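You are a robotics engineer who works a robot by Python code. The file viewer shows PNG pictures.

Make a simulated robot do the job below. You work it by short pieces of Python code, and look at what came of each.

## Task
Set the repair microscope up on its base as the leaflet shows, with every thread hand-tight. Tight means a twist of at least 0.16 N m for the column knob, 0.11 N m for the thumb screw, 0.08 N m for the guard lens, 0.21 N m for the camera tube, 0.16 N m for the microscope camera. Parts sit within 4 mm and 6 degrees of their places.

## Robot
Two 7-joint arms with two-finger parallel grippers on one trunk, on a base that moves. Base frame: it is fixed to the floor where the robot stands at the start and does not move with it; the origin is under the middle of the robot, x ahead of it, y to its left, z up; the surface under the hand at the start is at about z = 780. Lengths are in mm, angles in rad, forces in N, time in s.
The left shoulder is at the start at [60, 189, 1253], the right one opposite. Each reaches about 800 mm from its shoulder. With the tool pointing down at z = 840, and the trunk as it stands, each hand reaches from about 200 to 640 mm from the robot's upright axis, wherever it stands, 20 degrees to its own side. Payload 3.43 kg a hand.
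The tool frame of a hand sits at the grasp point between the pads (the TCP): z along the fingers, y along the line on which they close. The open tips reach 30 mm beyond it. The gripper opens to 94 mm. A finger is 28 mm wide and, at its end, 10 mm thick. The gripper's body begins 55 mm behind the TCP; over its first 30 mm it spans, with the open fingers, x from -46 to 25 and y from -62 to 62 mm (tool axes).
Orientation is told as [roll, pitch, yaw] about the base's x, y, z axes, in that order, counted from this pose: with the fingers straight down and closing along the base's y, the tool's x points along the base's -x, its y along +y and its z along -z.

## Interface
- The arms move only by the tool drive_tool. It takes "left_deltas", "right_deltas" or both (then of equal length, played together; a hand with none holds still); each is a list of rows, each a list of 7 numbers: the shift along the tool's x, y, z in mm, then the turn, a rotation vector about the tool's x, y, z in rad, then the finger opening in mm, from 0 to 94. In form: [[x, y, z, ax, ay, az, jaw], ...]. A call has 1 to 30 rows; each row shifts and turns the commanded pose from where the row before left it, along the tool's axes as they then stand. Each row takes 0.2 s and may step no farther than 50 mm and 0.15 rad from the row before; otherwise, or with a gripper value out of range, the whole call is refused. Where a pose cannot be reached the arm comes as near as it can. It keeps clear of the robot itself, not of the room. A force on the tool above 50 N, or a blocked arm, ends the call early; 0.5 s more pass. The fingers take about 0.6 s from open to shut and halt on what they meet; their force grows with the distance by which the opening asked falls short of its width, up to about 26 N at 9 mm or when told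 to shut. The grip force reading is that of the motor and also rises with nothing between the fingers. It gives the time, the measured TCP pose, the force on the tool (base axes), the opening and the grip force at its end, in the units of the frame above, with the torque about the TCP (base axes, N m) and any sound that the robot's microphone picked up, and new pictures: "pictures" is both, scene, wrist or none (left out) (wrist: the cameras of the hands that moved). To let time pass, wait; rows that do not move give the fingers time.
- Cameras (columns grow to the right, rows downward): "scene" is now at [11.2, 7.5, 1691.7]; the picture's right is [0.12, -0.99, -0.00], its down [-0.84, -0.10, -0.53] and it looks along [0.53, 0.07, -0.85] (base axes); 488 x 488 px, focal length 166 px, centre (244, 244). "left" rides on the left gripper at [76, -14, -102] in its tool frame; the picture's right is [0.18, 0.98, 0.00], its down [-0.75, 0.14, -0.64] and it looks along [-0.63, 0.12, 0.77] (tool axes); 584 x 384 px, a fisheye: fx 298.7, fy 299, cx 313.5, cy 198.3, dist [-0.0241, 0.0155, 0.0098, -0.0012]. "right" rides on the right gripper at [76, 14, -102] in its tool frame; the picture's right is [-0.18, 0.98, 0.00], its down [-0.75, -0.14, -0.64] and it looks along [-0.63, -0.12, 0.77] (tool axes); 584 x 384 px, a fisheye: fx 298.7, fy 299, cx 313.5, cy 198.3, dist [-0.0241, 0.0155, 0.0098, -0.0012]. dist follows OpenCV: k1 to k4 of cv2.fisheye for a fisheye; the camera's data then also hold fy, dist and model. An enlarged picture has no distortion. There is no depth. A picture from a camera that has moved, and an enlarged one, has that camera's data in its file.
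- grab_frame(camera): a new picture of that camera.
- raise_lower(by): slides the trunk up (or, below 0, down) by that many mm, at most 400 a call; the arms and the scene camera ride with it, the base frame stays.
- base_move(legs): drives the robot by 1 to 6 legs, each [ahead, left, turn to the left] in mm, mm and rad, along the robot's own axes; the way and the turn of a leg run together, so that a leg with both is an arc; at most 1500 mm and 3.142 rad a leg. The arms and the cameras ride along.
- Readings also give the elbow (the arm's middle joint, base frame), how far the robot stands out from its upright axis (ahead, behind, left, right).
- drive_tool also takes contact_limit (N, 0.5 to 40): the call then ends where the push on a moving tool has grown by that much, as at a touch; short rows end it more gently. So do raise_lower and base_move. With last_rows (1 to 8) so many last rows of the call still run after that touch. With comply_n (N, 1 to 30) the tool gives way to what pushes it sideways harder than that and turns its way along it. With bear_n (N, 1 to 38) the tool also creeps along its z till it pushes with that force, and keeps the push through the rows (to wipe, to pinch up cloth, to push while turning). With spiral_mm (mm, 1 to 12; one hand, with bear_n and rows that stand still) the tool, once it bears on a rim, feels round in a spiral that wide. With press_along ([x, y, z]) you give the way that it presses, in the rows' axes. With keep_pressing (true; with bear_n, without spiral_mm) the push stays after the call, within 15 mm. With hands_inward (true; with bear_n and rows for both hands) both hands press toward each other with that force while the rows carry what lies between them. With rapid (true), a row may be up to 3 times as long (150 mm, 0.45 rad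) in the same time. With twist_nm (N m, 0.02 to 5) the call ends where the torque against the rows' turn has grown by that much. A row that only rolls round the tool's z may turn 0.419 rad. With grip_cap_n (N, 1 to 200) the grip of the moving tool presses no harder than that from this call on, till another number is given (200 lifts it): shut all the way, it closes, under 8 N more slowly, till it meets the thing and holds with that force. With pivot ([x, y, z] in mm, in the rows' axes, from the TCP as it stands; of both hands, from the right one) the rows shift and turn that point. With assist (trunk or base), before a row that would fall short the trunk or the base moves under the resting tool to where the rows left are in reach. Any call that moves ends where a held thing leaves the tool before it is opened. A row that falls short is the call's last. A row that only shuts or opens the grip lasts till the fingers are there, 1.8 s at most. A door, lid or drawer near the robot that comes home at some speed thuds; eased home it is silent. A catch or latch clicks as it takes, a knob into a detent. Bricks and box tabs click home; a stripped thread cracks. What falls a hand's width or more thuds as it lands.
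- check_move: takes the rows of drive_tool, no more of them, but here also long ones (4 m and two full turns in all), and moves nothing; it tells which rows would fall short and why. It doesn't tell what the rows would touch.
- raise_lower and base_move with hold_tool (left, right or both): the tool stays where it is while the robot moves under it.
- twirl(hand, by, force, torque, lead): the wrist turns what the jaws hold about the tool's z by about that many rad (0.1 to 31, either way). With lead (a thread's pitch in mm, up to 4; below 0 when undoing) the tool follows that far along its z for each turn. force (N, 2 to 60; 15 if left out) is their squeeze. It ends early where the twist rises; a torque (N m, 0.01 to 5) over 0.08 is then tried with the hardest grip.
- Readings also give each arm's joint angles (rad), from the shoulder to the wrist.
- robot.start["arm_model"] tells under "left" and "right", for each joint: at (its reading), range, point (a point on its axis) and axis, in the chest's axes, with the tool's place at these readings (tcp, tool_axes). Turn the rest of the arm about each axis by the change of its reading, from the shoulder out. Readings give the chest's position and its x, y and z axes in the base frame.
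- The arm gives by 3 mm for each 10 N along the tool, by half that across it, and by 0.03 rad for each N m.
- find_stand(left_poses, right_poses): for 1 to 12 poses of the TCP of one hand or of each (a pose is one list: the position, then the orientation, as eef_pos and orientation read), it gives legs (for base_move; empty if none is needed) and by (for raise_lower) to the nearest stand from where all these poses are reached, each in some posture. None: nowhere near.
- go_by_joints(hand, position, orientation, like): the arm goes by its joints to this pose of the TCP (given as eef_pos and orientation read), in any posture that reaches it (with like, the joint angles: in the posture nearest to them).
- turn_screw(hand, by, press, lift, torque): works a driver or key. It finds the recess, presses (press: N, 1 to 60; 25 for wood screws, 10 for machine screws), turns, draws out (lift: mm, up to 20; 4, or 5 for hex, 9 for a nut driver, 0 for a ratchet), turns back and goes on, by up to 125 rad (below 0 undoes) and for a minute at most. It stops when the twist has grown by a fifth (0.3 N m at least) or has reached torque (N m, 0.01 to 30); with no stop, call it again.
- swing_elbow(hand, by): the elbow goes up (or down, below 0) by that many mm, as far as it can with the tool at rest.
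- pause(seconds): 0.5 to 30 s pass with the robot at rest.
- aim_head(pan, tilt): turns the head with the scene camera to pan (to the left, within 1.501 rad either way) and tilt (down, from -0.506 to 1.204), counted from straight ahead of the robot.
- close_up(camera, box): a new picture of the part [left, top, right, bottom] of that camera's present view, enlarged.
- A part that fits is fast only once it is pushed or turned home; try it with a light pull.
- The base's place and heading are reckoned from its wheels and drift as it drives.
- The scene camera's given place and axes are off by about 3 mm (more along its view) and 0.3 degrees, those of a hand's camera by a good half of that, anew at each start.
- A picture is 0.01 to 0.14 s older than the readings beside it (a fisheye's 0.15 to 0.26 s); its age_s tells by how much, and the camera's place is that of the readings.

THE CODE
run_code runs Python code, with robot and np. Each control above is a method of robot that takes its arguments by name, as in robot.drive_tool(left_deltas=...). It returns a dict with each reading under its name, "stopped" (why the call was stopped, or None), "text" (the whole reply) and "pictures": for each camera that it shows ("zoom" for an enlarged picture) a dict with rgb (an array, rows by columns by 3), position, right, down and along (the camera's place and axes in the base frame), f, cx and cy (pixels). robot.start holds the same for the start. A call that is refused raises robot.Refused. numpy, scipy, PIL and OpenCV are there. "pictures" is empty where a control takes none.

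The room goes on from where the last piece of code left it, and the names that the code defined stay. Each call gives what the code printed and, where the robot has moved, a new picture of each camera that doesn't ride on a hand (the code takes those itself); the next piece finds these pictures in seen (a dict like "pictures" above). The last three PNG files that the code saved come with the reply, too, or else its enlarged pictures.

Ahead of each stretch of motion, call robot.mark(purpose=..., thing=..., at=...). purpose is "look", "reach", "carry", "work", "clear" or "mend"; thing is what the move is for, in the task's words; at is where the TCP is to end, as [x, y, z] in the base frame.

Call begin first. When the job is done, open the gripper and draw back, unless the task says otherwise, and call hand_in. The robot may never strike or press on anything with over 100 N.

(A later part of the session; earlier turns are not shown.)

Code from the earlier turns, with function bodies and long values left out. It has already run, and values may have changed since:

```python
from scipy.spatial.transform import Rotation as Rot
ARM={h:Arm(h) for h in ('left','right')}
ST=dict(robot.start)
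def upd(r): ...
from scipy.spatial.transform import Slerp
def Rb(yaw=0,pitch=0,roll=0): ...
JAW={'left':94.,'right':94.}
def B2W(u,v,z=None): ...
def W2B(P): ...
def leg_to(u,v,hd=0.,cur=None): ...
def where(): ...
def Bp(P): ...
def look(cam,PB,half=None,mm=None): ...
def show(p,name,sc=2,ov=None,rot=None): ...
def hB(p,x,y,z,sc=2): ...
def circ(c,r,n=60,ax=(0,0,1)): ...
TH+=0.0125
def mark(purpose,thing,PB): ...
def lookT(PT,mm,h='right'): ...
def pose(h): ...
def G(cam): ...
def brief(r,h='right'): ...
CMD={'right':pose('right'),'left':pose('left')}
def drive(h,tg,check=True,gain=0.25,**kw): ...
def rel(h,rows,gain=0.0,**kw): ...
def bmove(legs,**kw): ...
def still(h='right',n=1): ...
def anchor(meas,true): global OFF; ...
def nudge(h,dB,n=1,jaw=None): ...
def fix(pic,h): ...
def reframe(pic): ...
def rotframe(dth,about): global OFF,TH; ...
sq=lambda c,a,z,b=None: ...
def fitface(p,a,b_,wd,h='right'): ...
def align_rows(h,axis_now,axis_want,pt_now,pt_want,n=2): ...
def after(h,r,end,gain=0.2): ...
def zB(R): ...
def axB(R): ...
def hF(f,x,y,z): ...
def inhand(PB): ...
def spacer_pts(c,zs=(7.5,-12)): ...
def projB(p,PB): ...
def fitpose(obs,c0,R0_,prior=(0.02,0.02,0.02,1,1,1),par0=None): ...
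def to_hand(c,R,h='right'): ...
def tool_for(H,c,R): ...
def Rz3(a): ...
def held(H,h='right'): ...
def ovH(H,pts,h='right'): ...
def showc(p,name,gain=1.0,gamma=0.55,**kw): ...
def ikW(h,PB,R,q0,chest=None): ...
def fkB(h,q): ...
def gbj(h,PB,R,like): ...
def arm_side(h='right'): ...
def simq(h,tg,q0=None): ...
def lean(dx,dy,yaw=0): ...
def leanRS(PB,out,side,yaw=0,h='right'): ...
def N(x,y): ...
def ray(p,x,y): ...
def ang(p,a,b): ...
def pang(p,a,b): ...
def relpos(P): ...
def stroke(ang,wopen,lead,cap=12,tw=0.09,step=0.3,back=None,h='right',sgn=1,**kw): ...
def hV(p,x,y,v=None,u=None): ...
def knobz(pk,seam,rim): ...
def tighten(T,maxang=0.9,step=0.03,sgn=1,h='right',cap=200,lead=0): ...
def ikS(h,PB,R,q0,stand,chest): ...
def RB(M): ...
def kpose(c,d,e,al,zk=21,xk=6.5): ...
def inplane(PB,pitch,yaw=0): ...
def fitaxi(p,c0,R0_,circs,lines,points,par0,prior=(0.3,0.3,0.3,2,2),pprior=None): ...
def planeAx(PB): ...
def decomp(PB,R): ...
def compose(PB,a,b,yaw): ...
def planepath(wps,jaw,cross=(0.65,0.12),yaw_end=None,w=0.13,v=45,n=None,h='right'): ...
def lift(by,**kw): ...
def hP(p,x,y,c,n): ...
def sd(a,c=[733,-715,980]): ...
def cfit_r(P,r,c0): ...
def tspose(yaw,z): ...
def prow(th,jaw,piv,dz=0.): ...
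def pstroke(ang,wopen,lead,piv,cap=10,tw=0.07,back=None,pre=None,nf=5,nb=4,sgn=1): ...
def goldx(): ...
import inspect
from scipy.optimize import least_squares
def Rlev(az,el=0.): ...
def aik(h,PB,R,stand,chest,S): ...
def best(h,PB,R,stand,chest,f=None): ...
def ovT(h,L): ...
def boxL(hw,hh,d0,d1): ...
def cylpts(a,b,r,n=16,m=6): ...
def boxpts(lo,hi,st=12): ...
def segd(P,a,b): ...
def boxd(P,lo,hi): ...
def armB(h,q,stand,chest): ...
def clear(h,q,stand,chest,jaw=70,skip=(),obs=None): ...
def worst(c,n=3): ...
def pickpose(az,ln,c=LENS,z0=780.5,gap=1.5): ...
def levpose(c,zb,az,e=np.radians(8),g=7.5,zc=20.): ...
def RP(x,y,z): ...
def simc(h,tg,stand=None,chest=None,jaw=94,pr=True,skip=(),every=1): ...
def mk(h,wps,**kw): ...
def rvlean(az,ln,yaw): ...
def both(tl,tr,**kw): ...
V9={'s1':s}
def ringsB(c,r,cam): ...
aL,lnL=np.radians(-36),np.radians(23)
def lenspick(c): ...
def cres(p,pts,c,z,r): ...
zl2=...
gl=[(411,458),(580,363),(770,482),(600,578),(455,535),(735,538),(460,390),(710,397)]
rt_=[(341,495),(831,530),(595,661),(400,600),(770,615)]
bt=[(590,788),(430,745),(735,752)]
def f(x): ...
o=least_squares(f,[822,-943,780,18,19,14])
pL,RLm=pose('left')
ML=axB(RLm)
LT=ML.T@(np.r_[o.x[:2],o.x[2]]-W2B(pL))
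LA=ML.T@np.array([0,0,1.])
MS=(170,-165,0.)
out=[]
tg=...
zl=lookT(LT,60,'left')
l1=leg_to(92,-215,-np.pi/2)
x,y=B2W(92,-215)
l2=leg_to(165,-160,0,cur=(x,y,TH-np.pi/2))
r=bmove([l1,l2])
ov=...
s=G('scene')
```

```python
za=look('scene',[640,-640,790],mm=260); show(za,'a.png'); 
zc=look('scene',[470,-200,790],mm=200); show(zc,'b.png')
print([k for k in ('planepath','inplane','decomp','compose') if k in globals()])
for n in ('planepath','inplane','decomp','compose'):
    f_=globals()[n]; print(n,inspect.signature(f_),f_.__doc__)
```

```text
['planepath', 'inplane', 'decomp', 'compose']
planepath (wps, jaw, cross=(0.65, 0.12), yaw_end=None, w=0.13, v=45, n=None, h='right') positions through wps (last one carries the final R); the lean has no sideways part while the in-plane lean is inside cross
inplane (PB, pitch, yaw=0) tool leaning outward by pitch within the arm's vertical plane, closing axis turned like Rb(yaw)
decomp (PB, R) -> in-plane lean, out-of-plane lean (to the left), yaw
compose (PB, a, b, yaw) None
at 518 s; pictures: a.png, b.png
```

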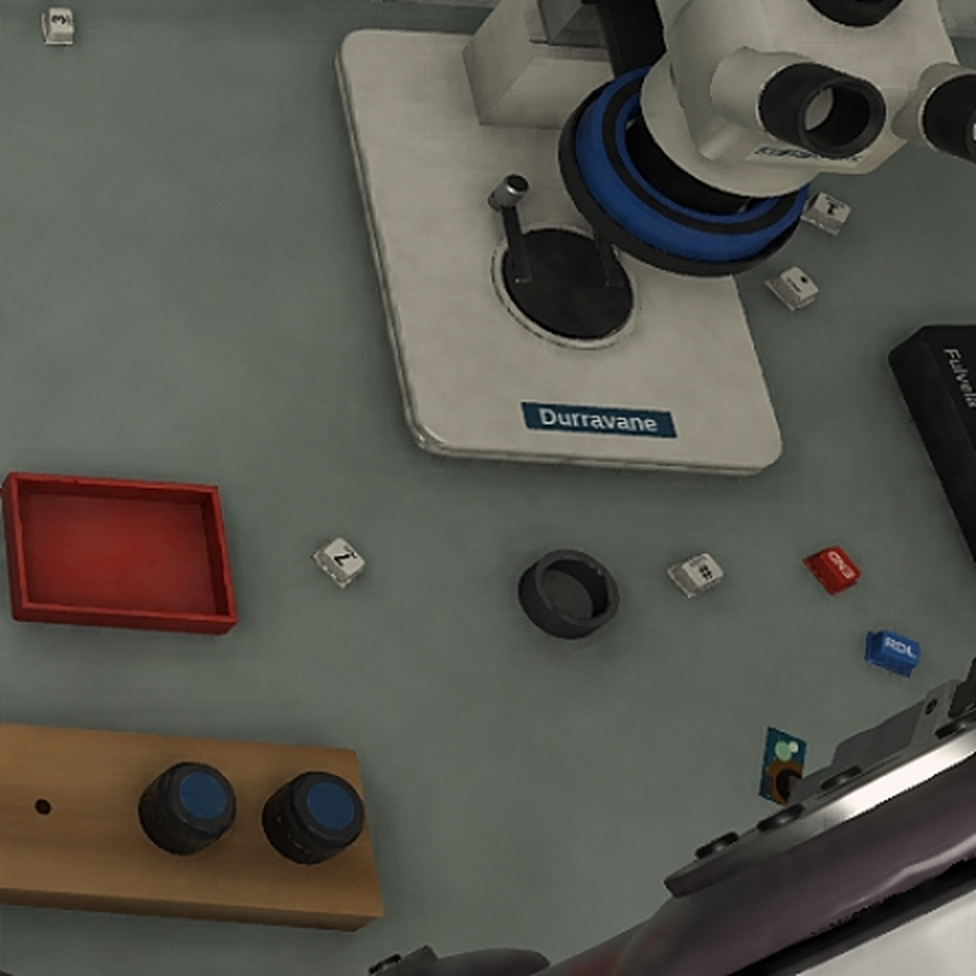

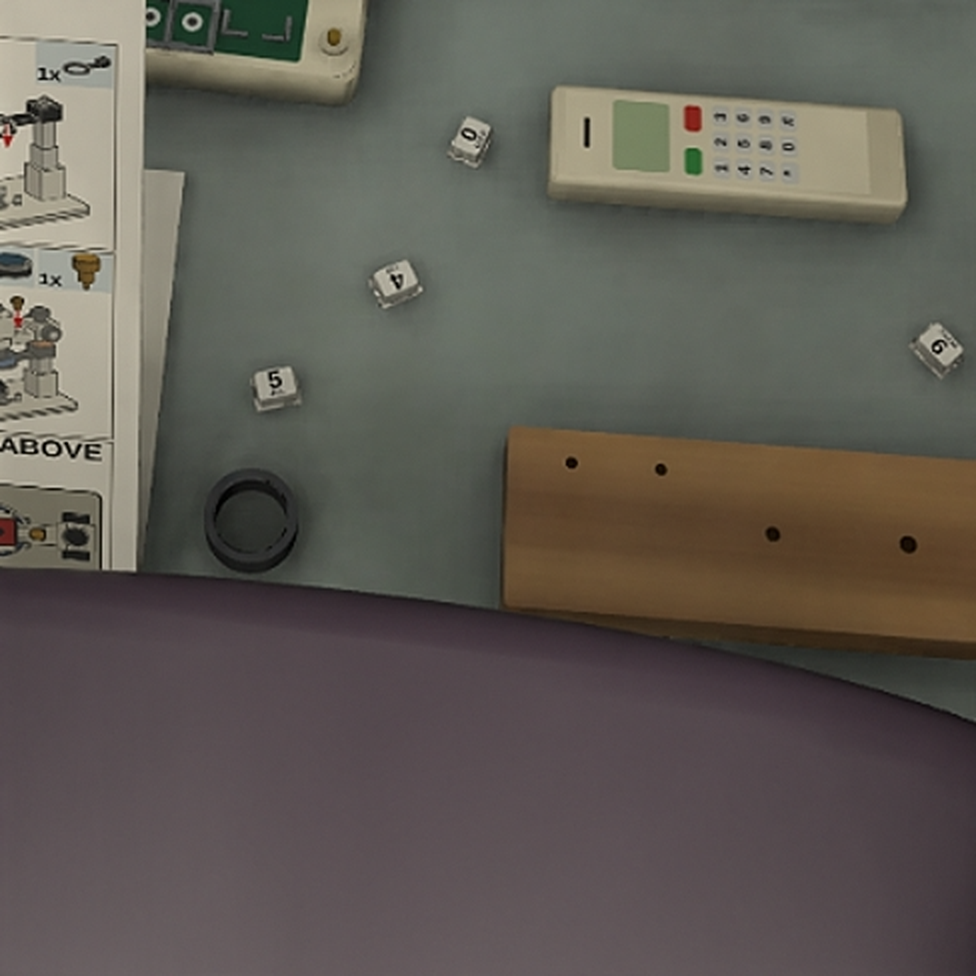

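```python
def refit(meas,true):
    m=np.array(meas)[:,:2]; t=np.array(true,float); mc,tc=m.mean(0),t.mean(0); a=m-mc; b=t-tc
    th=np.arctan2((b[:,0]*a[:,1]-b[:,1]*a[:,0]).sum(),(a*b).sum()); print('rot',np.degrees(th),'shift',tc-mc)
    rotframe(th,mc); anchor(mc,tc)
ms=lambda: [hB(za,568,284,802),hB(za,577,586,799),hB(za,202,795,845),hB(za,333,805,845),hB(zc,251,513,799)]
print(np.array(ms()))
refit([ms()[i] for i in (0,1,4)],[(734,-715),(575,-688),(448,-122)]); print(np.array(ms())); where()
print('base edge',hB(za,336,62,798),hB(za,412,425,798))
x,y,hh=ST['robot x, y, heading']; b=W2B([x,y]); MS=(b[0],b[1],hh-TH)
HC=RP(540,-120,0)[:2]; HZ=1040.; aR=np.radians(30)
RlH=Rb(aR-np.pi/2,-lnL); PlH=np.r_[HC,HZ]-axB(RlH)@LT
PrH,RrH=levpose(HC,HZ,aR,g=11)
print(PlH,PrH)
for h in ('left','right'): CMD[h]=pose(h)
tl=mk('left',[(RP(480,120,1140),Rb(np.radians(-15),-0.25),0),(PlH,RlH,0)],blend=90)
Q=simc('left',[(a,b,51) for a,b,c in tl],every=2); print(len(tl))
Pre=PrH-75*axB(RrH)[:,2]
tr=planepath([RP(330,-400,1090),(Pre,RrH)],70) if False else None
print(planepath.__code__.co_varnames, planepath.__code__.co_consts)
```

```text
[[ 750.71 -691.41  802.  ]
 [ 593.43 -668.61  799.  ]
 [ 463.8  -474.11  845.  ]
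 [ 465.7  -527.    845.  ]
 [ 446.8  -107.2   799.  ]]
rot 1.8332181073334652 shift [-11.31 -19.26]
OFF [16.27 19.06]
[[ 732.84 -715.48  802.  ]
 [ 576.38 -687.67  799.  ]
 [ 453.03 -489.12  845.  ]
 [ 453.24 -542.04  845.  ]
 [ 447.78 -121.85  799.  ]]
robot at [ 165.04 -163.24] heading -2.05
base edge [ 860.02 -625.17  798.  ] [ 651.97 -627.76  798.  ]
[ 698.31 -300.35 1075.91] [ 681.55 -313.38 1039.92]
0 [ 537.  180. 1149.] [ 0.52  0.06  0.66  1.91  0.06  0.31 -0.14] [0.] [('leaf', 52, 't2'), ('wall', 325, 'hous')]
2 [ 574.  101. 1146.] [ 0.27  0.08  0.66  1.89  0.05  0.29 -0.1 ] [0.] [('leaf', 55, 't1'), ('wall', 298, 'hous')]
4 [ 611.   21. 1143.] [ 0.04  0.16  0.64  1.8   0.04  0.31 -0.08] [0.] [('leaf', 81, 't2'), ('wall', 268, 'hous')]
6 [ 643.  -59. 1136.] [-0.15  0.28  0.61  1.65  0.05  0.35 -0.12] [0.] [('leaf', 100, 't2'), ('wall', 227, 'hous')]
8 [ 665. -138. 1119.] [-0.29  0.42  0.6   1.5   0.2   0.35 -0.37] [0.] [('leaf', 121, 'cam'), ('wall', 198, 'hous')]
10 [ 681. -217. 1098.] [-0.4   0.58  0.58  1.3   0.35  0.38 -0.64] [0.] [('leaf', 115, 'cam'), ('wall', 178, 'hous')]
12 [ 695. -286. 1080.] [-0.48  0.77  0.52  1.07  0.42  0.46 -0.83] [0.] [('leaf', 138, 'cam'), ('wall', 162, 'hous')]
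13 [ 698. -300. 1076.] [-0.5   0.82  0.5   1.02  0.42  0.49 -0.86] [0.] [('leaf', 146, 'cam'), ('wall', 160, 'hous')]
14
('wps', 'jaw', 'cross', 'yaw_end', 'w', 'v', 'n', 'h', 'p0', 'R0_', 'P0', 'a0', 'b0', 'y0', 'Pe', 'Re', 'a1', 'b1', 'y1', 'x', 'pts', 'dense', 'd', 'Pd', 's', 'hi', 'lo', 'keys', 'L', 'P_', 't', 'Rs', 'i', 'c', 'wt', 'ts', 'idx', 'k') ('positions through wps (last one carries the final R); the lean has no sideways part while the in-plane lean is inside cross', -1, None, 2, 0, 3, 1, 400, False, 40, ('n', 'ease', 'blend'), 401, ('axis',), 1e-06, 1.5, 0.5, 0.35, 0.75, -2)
at 518 s; pictures: none, as the robot has not moved
```

```python
def jpath(h,qs,jaw,v=45,w=0.125,n=None,end=None):
    "rows along straight joint-space legs (corners smoothed)"
    q0=np.array(ST[h+'_joint angles']); Qs=np.array([q0]+[np.array(q,float) for q in qs])
    D=np.concatenate([np.linspace(Qs[i],Qs[i+1],100,endpoint=False) for i in range(len(qs))]+[Qs[-1:]])
    k=20; Dp=np.r_[2*D[0]-D[k:0:-1],D,2*D[-1]-D[-2:-k-2:-1]]; D=np.array([np.convolve(Dp[:,j],np.ones(2*k+1)/(2*k+1),'valid') for j in range(7)]).T
    Rc=Rot.from_euler('z',ST['robot x, y, heading'][2]).as_matrix(); ch=np.array(ST['chest position'])
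    F=[ARM[h].fk(q,True)[:2] for q in D]; Pp=np.array([Rc@f[0]+ch for f in F]); Rr=Rot.from_matrix([Rc@f[1] for f in F])
    t=np.linspace(0,1,len(D))[:,None]; e0=CMD[h][0]-Pp[0]; r0=(Rot.from_matrix(CMD[h][1])*Rr[0].inv()).as_rotvec()
    e1=np.zeros(3) if end is None else Bp(end[0])-Pp[-1]; r1=np.zeros(3) if end is None else (Rot.from_matrix(end[1])*Rr[-1].inv()).as_rotvec()
    Pp=Pp+(1-t)*e0+t*e1; Rr=Rot.from_rotvec((1-t)*r0+t*r1)*Rr
    c=np.maximum(np.linalg.norm(np.diff(Pp,axis=0),axis=1)/v,(Rr[:-1].inv()*Rr[1:]).magnitude()/w); s=np.r_[0,np.cumsum(c+1e-9)]
    if n is None: n=int(np.ceil(s[-1]+1.5))
    wt=np.ones(n); wt[0]=0.5; wt[-1]=0.35; wt[-2]=0.75; ts=np.minimum(np.cumsum(wt)/wt.sum()*s[-1],s[-1]); sl=Slerp(s,Rr)
    return [(np.array([np.interp(x,s,Pp[:,j]) for j in range(3)]),sl([x]).as_matrix()[0],float(JAW[h]+(jaw-JAW[h])*min(1,2*x/s[-1]))) for x in ts]
ch=ST['chest position'][2]
qe=best('right',Pre,RrH,MS,ch,lambda q:abs(q[4])<1.6 and q[5]<0)[0]; print(qe)
q0=np.array(ST['right_joint angles']); qv=q0+(qe-q0)*0.4; qv[4]=0; qv[5]=-0.35
tr=jpath('right',[qv,qe],70,end=(Pre,RrH)); print(len(tr)); Q=simc('right',tr,every=2)
tl=mk('left',[(RP(480,120,1140),Rb(np.radians(-15),-0.25),0),(PlH,RlH,0)],blend=90,n=len(tr))
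QL=simq('left',tl)
def armpts(h,q,stand,chest,jaw):
    p,R,pts=armB(h,q,stand,chest); sy=-1 if h=='left' else 1
    L=[cylpts(pts[3],pts[5],50),cylpts(pts[5],p-R[:,2]*125,48),p+boxpts([-46,-52,-125],[25,52,-55])@R.T,p+boxpts([-14,jaw/2,-55],[14,jaw/2+16,3],6)@R.T,p+boxpts([-14,-jaw/2-16,-55],[14,-jaw/2,3],6)@R.T,p+boxpts([-14,jaw/2,3],[14,jaw/2+10,30],5)@R.T,p+boxpts([-14,-jaw/2-10,3],[14,-jaw/2,30],5)@R.T,p+boxpts([72,sy*16-15,-135],[108,sy*16+15,-97])@R.T]
    return np.concatenate(L)
print([worst(clear('right',a[:7],MS,ch,70,obs={'L':armpts('left',b_[:7],MS,ch,52)}),1)[0][1:] for a,b_ in zip(Q,QL)])
qg,_=ikW('right',PrH,RrH,Q[-1,:7]); print(qg,clear('right',qg,MS,ch,70,obs={'L':armpts('left',QL[-1,:7],MS,ch,52)}),clear('right',qg,MS,ch,52,obs={'L':armpts('left',QL[-1,:7],MS,ch,66)}))
```

```text
[ 0.38  0.73  1.14  1.42 -0.93 -1.52 -0.12]
18
0 [ 374. -622. 1109.] [ 1.    0.13  0.72  1.9  -0.01  0.34 -0.5 ] [0.] [('eyep', 237, 't1'), ('tubes', 260, 'hous')]
2 [ 437. -644. 1074.] [ 0.88  0.27  0.75  1.85  0.07 -0.02 -0.51] [0.2] [('tubes', 187, 't1'), ('eyep', 194, 't1')]
4 [ 499. -647. 1050.] [ 0.77  0.31  0.93  1.69 -0.02 -0.31 -0.37] [0.1] [('tubes', 128, 't1'), ('head', 161, 't1')]
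6 [ 548. -625. 1039.] [ 0.69  0.38  0.99  1.62 -0.17 -0.54 -0.31] [0.] [('tubes', 89, 't2'), ('head', 127, 't2')]
8 [ 589. -586. 1032.] [ 0.62  0.45  1.04  1.56 -0.33 -0.74 -0.26] [0.] [('tubes', 59, 't2'), ('head', 89, 't2')]
10 [ 619. -533. 1030.] [ 0.56  0.51  1.08  1.51 -0.49 -0.94 -0.22] [0.] [('tubes', 96, 'f2'), ('head', 109, 't2')]
12 [ 634. -472. 1032.] [ 0.49  0.58  1.11  1.46 -0.64 -1.13 -0.18] [0.] [('eyep', 137, 'cam'), ('tubes', 148, 'hous2')]
14 [ 633. -410. 1039.] [ 0.43  0.64  1.15  1.42 -0.78 -1.32 -0.14] [0.] [('eyep', 130, 'cam'), ('tray', 172, 'cam')]
16 [ 621. -360. 1048.] [ 0.38  0.7   1.18  1.38 -0.9  -1.47 -0.11] [0.] [('eyep', 136, 'cam'), ('tray', 166, 'cam')]
17 [ 617. -351. 1050.] [ 0.37  0.71  1.18  1.38 -0.92 -1.51 -0.1 ] [0.] [('eyep', 138, 'cam'), ('tray', 166, 'cam')]
[(296, 't1'), (274, 't1'), (255, 't1'), (240, 't1'), (229, 't1'), (221, 't1'), (217, 't1'), (214, 't1'), (212, 't1'), (212, 't1'), (213, 't1'), (210, 'cam'), (201, 'cam'), (148, 't1'), (87, 't1'), (43, 't1'), (29, 't1'), (31, 't1')]
[ 0.17  0.82  1.07  1.23 -0.73 -1.42  0.01] {'L': (13.306041778007977, 'f2'), 'wall': (np.float64(181.96741138443645), 't2'), 'wallR': (np.float64(604.8320714774513), 'elb'), 'table': (np.float64(167.55964169006063), 'cam')} {'L': (4.306045771506035, 'f2'), 'wall': (np.float64(186.4674162841352), 't2'), 'wallR': (np.float64(604.8320714774513), 'elb'), 'table': (np.float64(167.55964169006063), 'cam')}
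at 518 s; pictures: none, as the robot has not moved
```

```python
qv=q0+(qe-q0)*0.4; qv[0]=q0[0]+(qe[0]-q0[0])*0.85; qv[4]=0; qv[5]=-0.35
tr=jpath('right',[qv,qe],70,end=(Pre,RrH)); print(len(tr)); Q=simc('right',tr,every=3)
tl=mk('left',[(RP(480,120,1140),Rb(np.radians(-15),-0.25),0),(PlH,RlH,0)],blend=90,n=len(tr)); QL=simq('left',tl)
cl=[worst(clear('right',a[:7],MS,ch,70,obs={'L':armpts('left',b_[:7],MS,ch,52)}),1)[0][1] for a,b_ in zip(Q,QL)]; print(cl)
assert min(cl)>20 and np.abs(Q[:,4]).max()<1.3
mark('carry','guard lens',PlH)
both(tl,tr)
cL=W2B(pose('left')[0]+pose('left')[1]@LT); print('lens bottom',cL)
zr=look('right',cL+[0,0,8],mm=60); show(zr,'a.png',ov=[circ(cL,26),circ(cL+[0,0,16],26)]); V9['hoR']=zr
zl=look('left',cL+[0,0,8],mm=110); show(zl,'b.png'); V9['hoL']=zl
```

```text
18
0 [ 378. -616. 1111.] [ 0.98  0.12  0.72  1.91 -0.01  0.35 -0.51] [0.] [('eyep', 238, 't1'), ('tubes', 260, 'hous')]
3 [ 495. -600. 1070.] [ 0.69  0.24  0.83  1.79  0.03 -0.05 -0.45] [0.1] [('tubes', 153, 't2'), ('eyep', 189, 't1')]
6 [ 584. -554. 1044.] [ 0.48  0.35  0.96  1.65 -0.09 -0.42 -0.34] [0.] [('tubes', 87, 't2'), ('head', 114, 't2')]
9 [ 628. -509. 1032.] [ 0.44  0.46  1.04  1.56 -0.36 -0.77 -0.26] [0.] [('tubes', 116, 'f2'), ('head', 129, 't2')]
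12 [ 643. -442. 1032.] [ 0.41  0.57  1.1   1.47 -0.61 -1.09 -0.19] [0.] [('eyep', 144, 'cam'), ('tubes', 167, 'hous2')]
15 [ 629. -373. 1043.] [ 0.38  0.67  1.16  1.4  -0.84 -1.4  -0.12] [0.] [('eyep', 135, 'cam'), ('tray', 167, 'cam')]
17 [ 617. -351. 1050.] [ 0.37  0.71  1.18  1.38 -0.92 -1.51 -0.1 ] [0.] [('eyep', 138, 'cam'), ('tray', 166, 'cam')]
[299, 281, 265, 251, 239, 229, 222, 217, 213, 212, 212, 214, 180, 126, 74, 38, 28, 31]
every row is in reach
t=523.1 left B=[ 698.41 -301.26 1077.3 ] eul=[  0.23 -22.98 -60.09] F=[ 0.04  1.49 -1.4 ] T=[-0.01  0.    0.06] w=50.8 g=13.6 q=[-0.5   0.79  0.54  1.02  0.43  0.47 -0.86] chest=1314.8 stopped=None
    stops so far : 1
t=523.1 right B=[ 616.79 -349.95 1051.6 ] eul=[ -1.43 -81.88  31.52] F=[-0.14 -0.91 -0.1 ] T=[ 0.03 -0.01  0.03] w=69.5 g=0.1 q=[ 0.36  0.74  1.12  1.45 -0.92 -1.53 -0.14] chest=1314.8 stopped=None
    stops so far : 1
lens bottom [ 700.54 -302.76 1040.69]
at 523 s; pictures: scene, a.png, b.png
```

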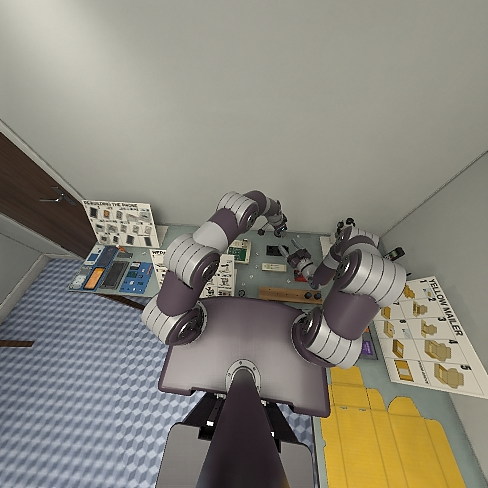

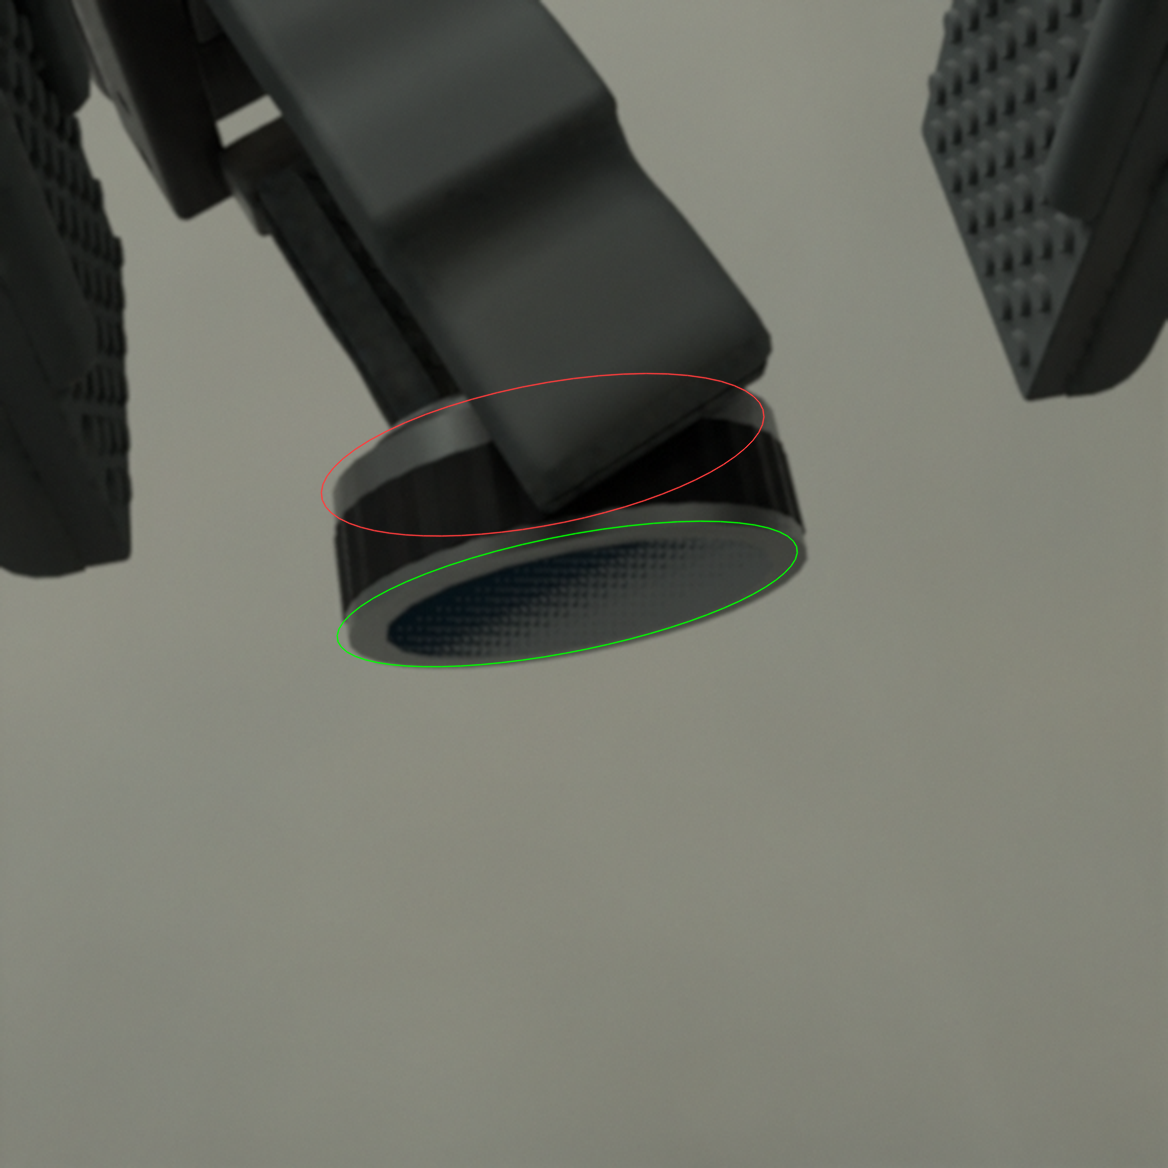

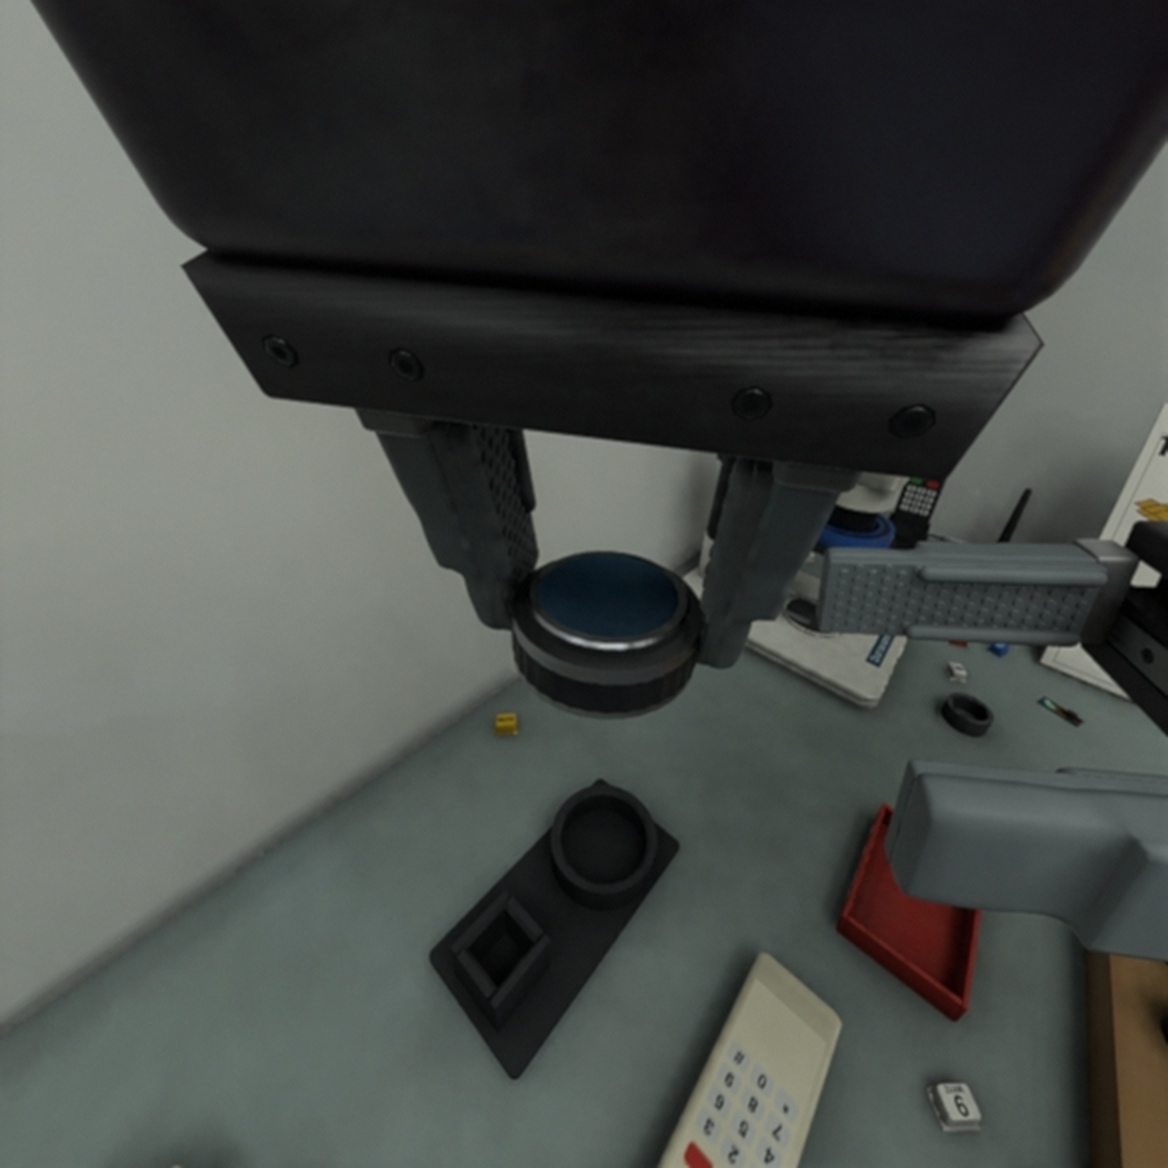

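```python
rgt=axB(zr['right'].reshape(3,1) if False else np.c_[zr['right'],zr['down'],zr['along']])
cT=cL-1.1*rgt[:,0]; cT[2]=cL[2]   # the shown picture is turned by 180 degrees
show(zr,'c.png',ov=[circ(cT,26),circ(cT+[0,0,16],26)])
PrH,RrH=levpose(cT[:2],cT[2],aR,g=11)
tg=mk('right',[(PrH,RrH,70)],v=20)
mark('reach','guard lens',PrH)
r=drive('right',tg); brief(r)
zr=look('right',cT+[0,0,8],mm=50); show(zr,'a.png',ov=[circ(cT,26),circ(cT+[0,0,16],26)]); V9['hoR2']=zr
zl=look('left',cT+[0,0,8],mm=70); show(zl,'b.png'); V9['hoL2']=zl
```

```text
t=524.7 right B=[ 682.61 -313.8  1040.  ] eul=[ -1.32 -82.05  31.47] F=[-0.08  0.35  0.5 ] T=[0.01 0.02 0.02] w=69.5 g=0.1 q=[ 0.16  0.85  1.01  1.29 -0.72 -1.44 -0.01] chest=1314.9 stopped=None
    stops so far : 1
at 525 s; pictures: scene, c.png, a.png, b.png
```

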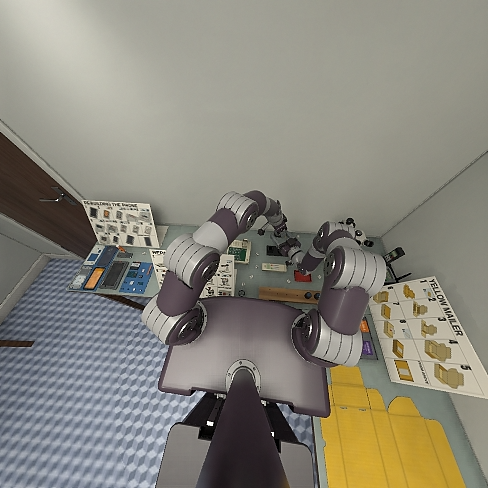

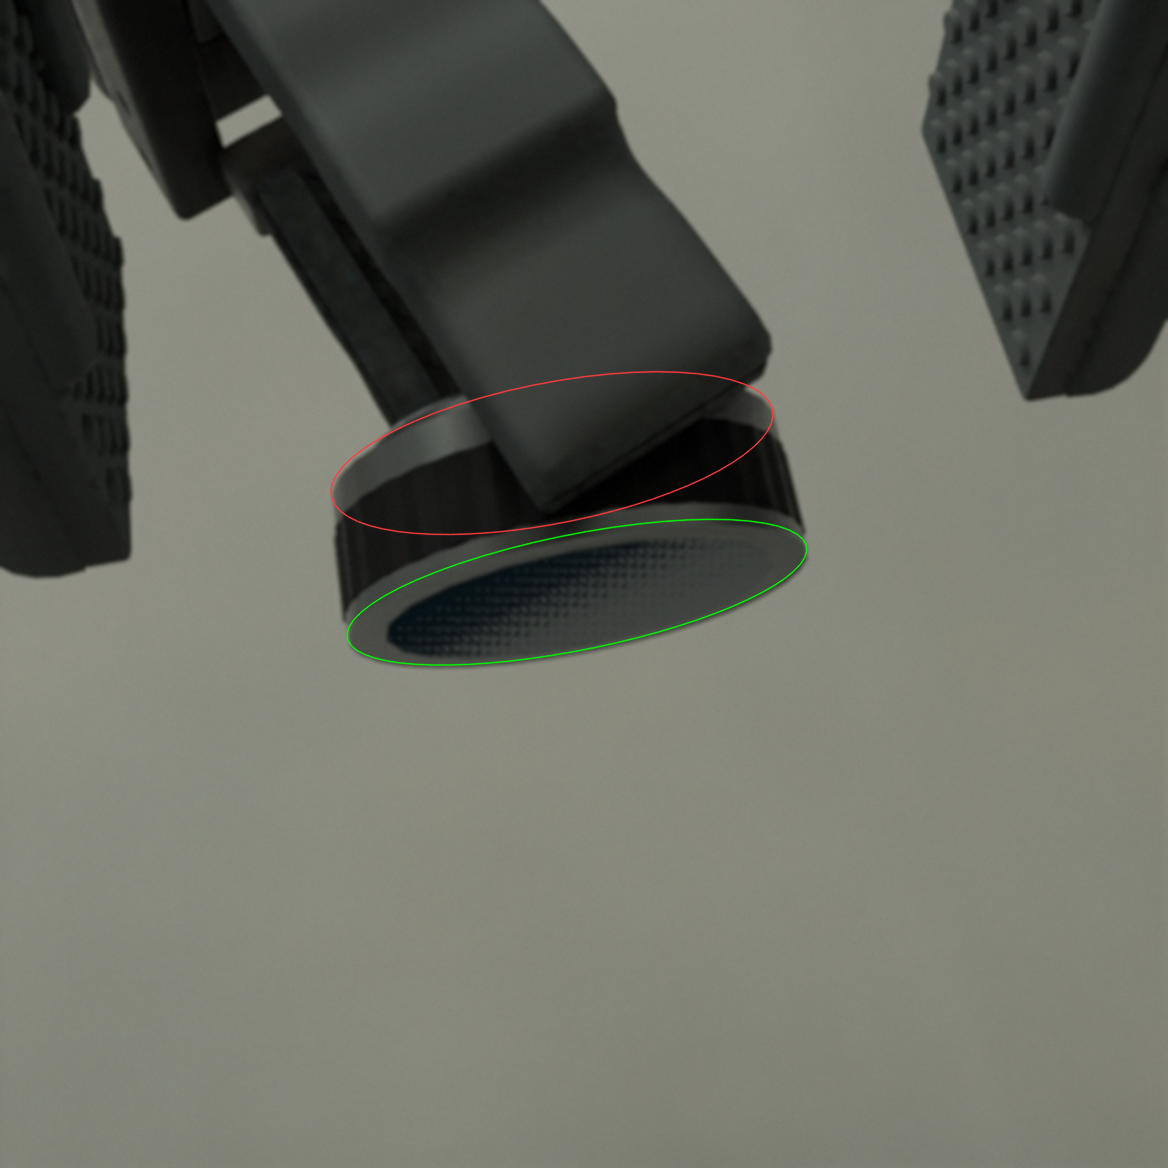

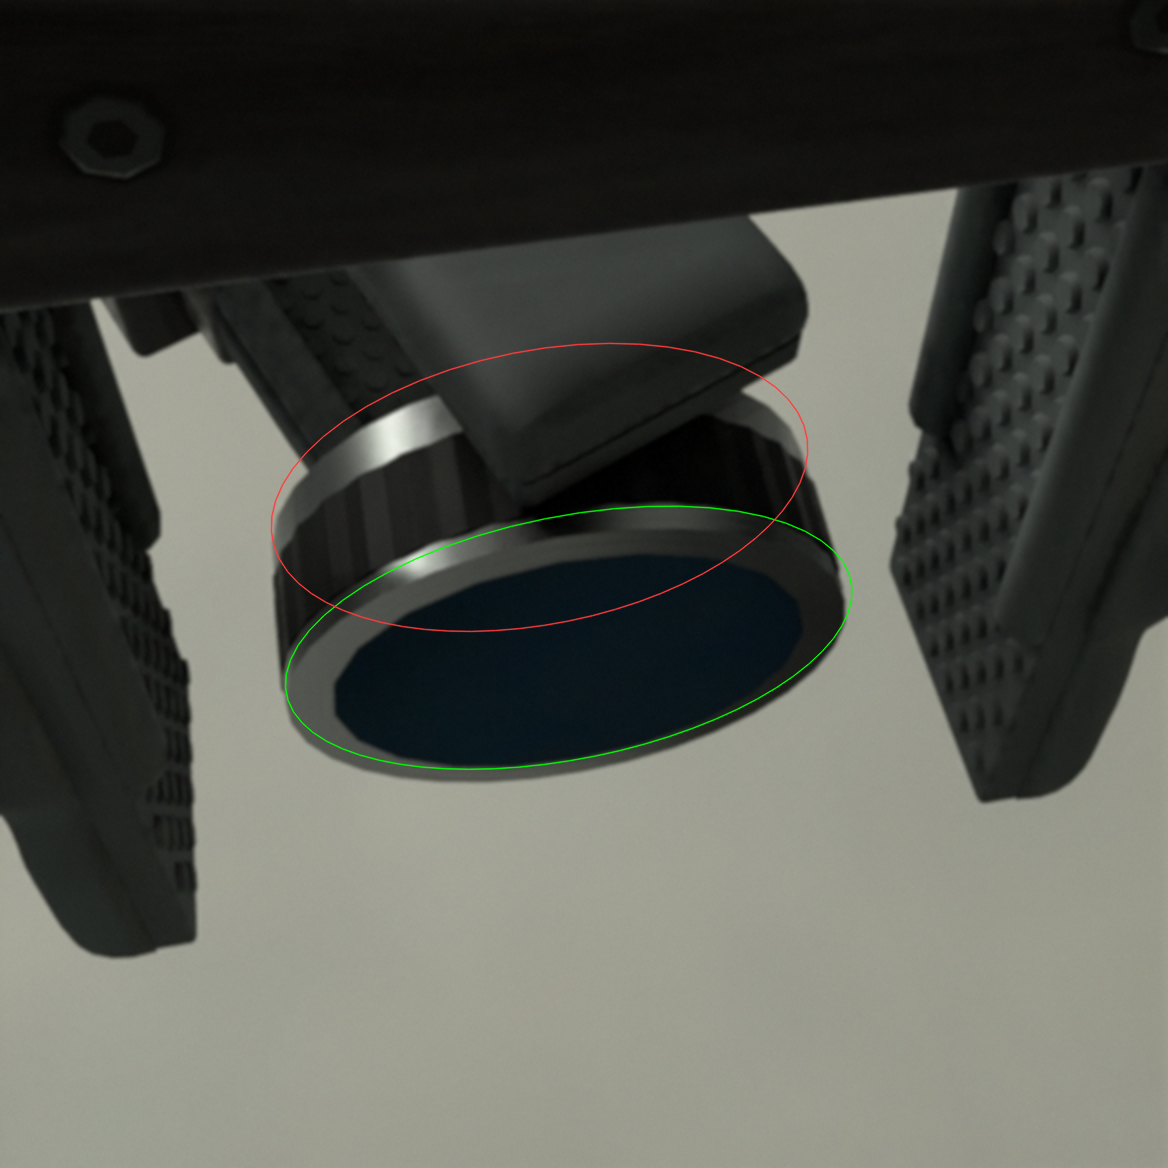

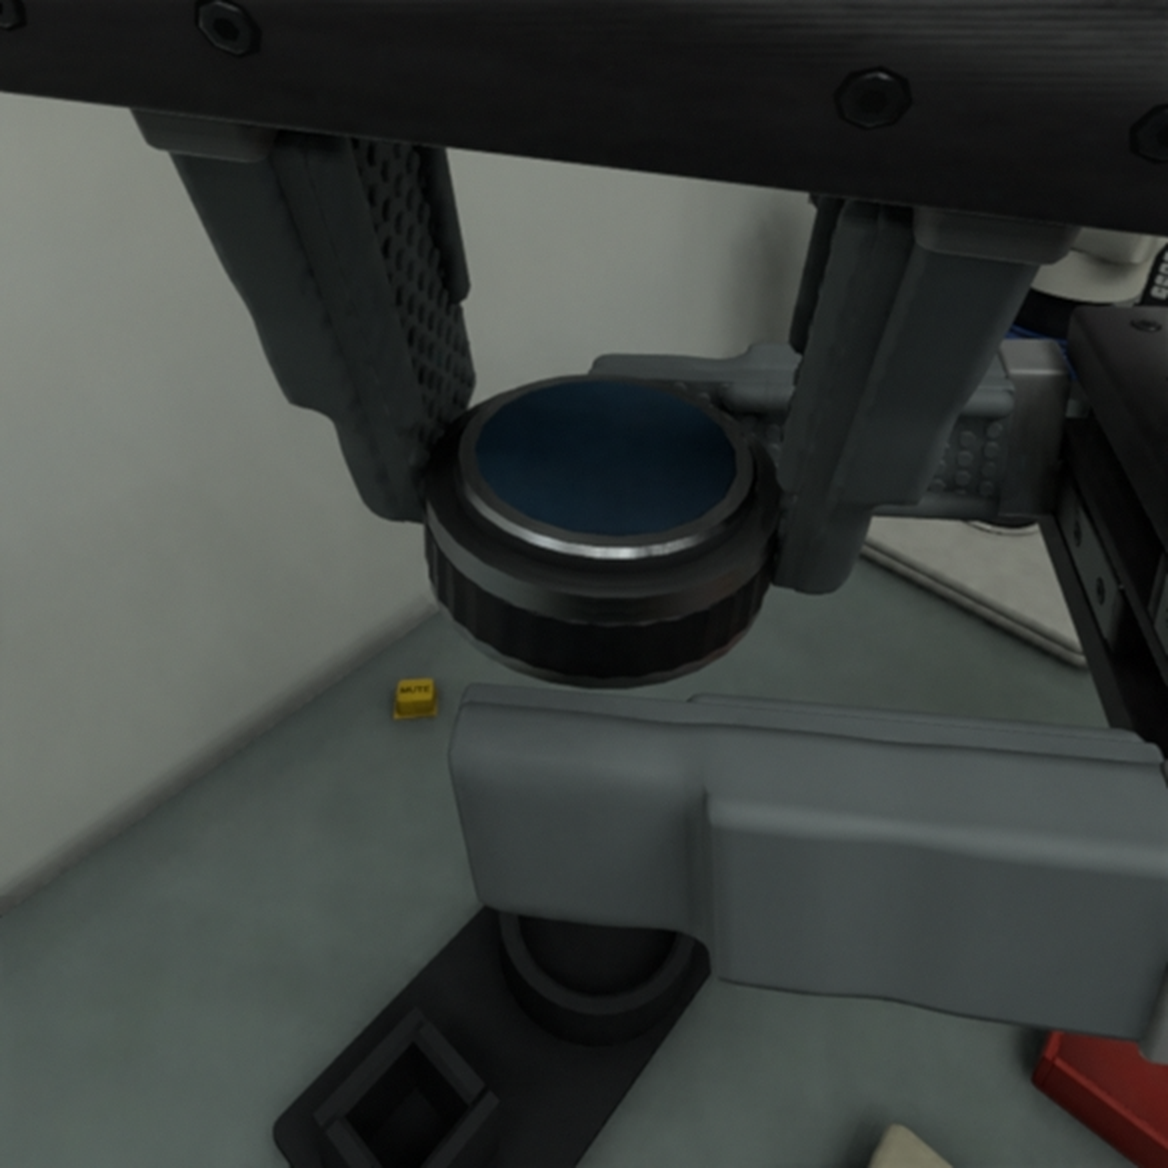

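```python
bo=[(286,703),(320,747),(470,781),(650,758),(780,699),(845,608)]
gb=[(335,700),(802,625),(480,767),(650,554),(400,623),(720,715)]
def f(x): return np.r_[cres(zr,bo,x[:2],x[2],26.0),cres(zr,gb,x[:2],x[2]-0.2,x[3])]
o=least_squares(f,np.r_[cT,21]); print(o.x,np.round(o.fun,2))
pR,RRm=pose('right'); MR=axB(RRm); LR=MR.T@(o.x[:3]-W2B(pR)); print('lens bottom in right tool',LR,'g',(LR[0]+14)/np.cos(np.radians(8)), 'up in tool',MR.T@[0,0,1.])
# the right fingers as the left camera should see them
fo=[W2B(pR+np.array([[-14,s*34.75,-40],[-14,s*34.75,30],[14,s*34.75,30],[14,s*34.75,-40]])@RRm.T) for s in (1,-1)]
show(zl,'a.png',ov=fo+[circ(cL,26),circ(cL+[0,0,16],26)]); show(zr,'b.png',ov=fo+[circ(o.x[:3],26),circ(o.x[:3]+[0,0,16],26)])
```

```text
[ 703.15 -302.48 1040.17   21.81] [ 0.3  -0.3  -0.4   0.67  0.08 -0.38  0.18 -0.3  -0.29  0.25 -0.08  0.25]
lens bottom in right tool [-3.08 -0.59 23.72] g 11.023546140241574 up in tool [-0.99 -0.   -0.14]
at 525 s; pictures: a.png, b.png
```

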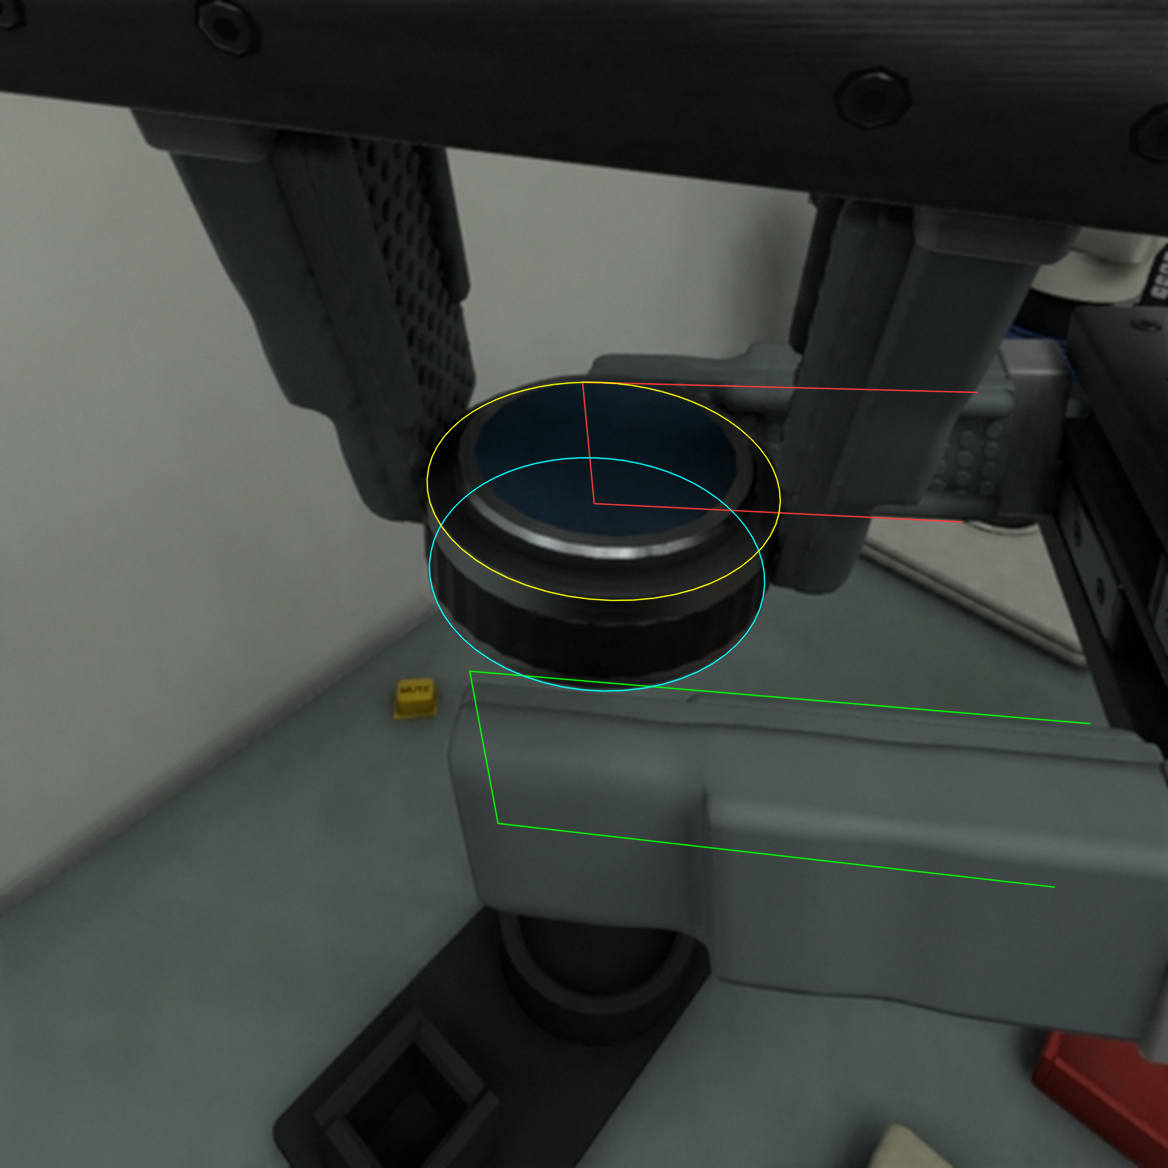

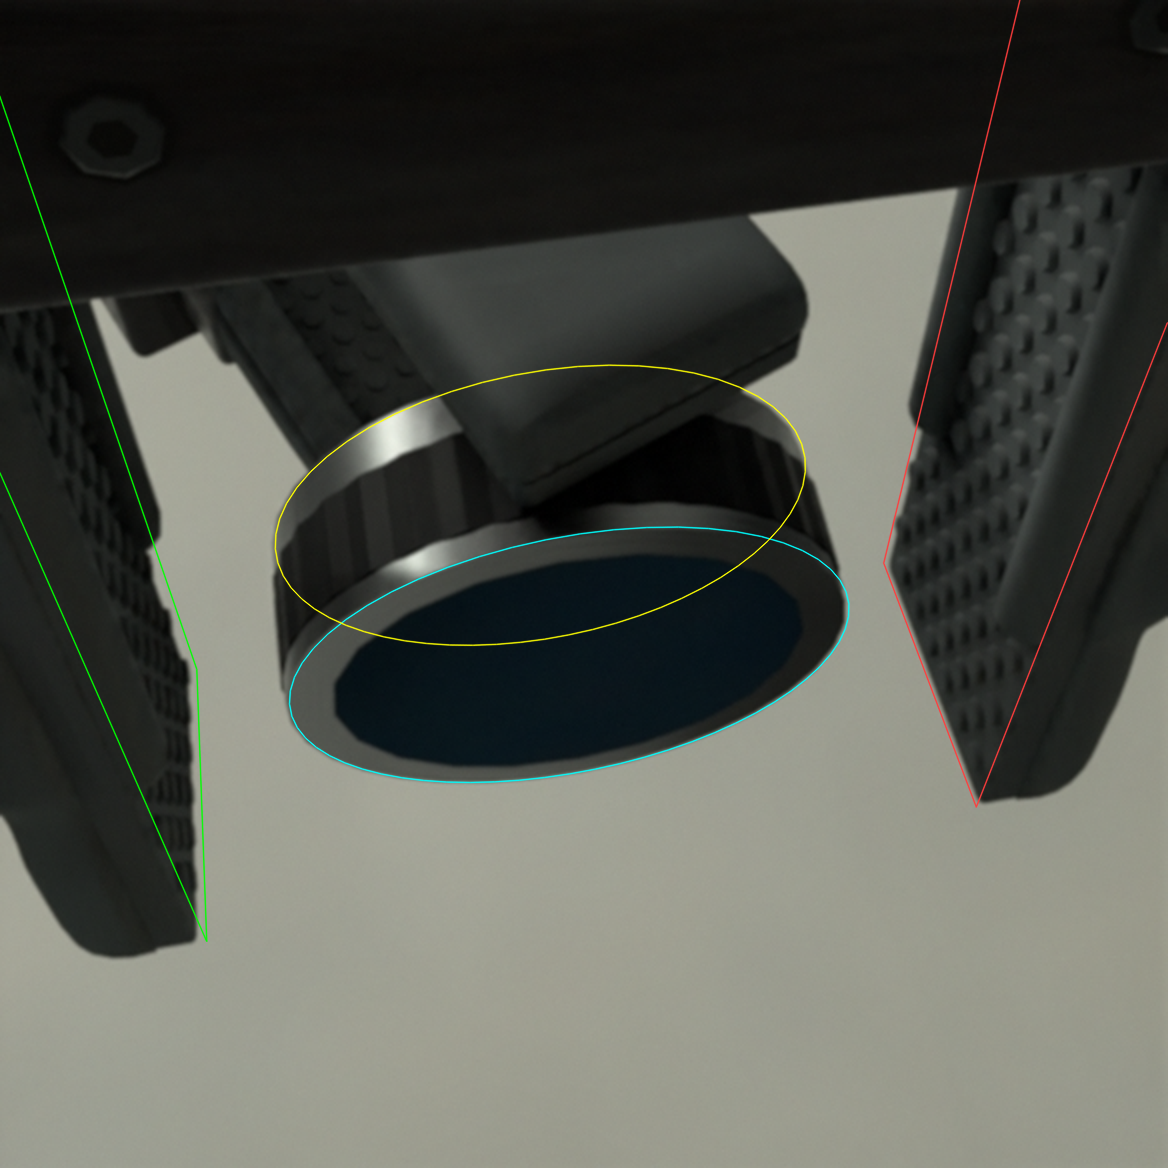

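```python
mark('carry','guard lens',PrH)
r=rel('right',[[0,0,0,0,0,0,0]],grip_cap_n=20); brief(r,'left')
zr=look('right',cT+[0,0,8],mm=50); show(zr,'a.png')
```

```text
t=525.8 right B=[ 682.61 -313.8  1040.8 ] eul=[  0.06 -82.05  30.2 ] F=[-0.33 -0.3   0.5 ] T=[-0.03 -0.02  0.02] w=50.7 g=18.0 q=[ 0.16  0.85  1.    1.3  -0.72 -1.44 -0.01] chest=1314.9 stopped=None
    left_mean force : [0.05, 0.26, -0.34]
    right_mean force : [0.05, 0.08, 0.13]
    stops so far : 1
t=525.8 left B=[ 698.57 -301.11 1077.  ] eul=[  0.17 -22.92 -60.04] F=[ 0.52  0.23 -0.4 ] T=[ 0.03  0.07 -0.05] w=50.8 g=13.7 q=[-0.5   0.79  0.54  1.02  0.42  0.47 -0.86] chest=1314.9 stopped=None
    left_mean force : [0.05, 0.26, -0.34]
    right_mean force : [0.05, 0.08, 0.13]
    stops so far : 1
at 526 s; pictures: scene, a.png
```

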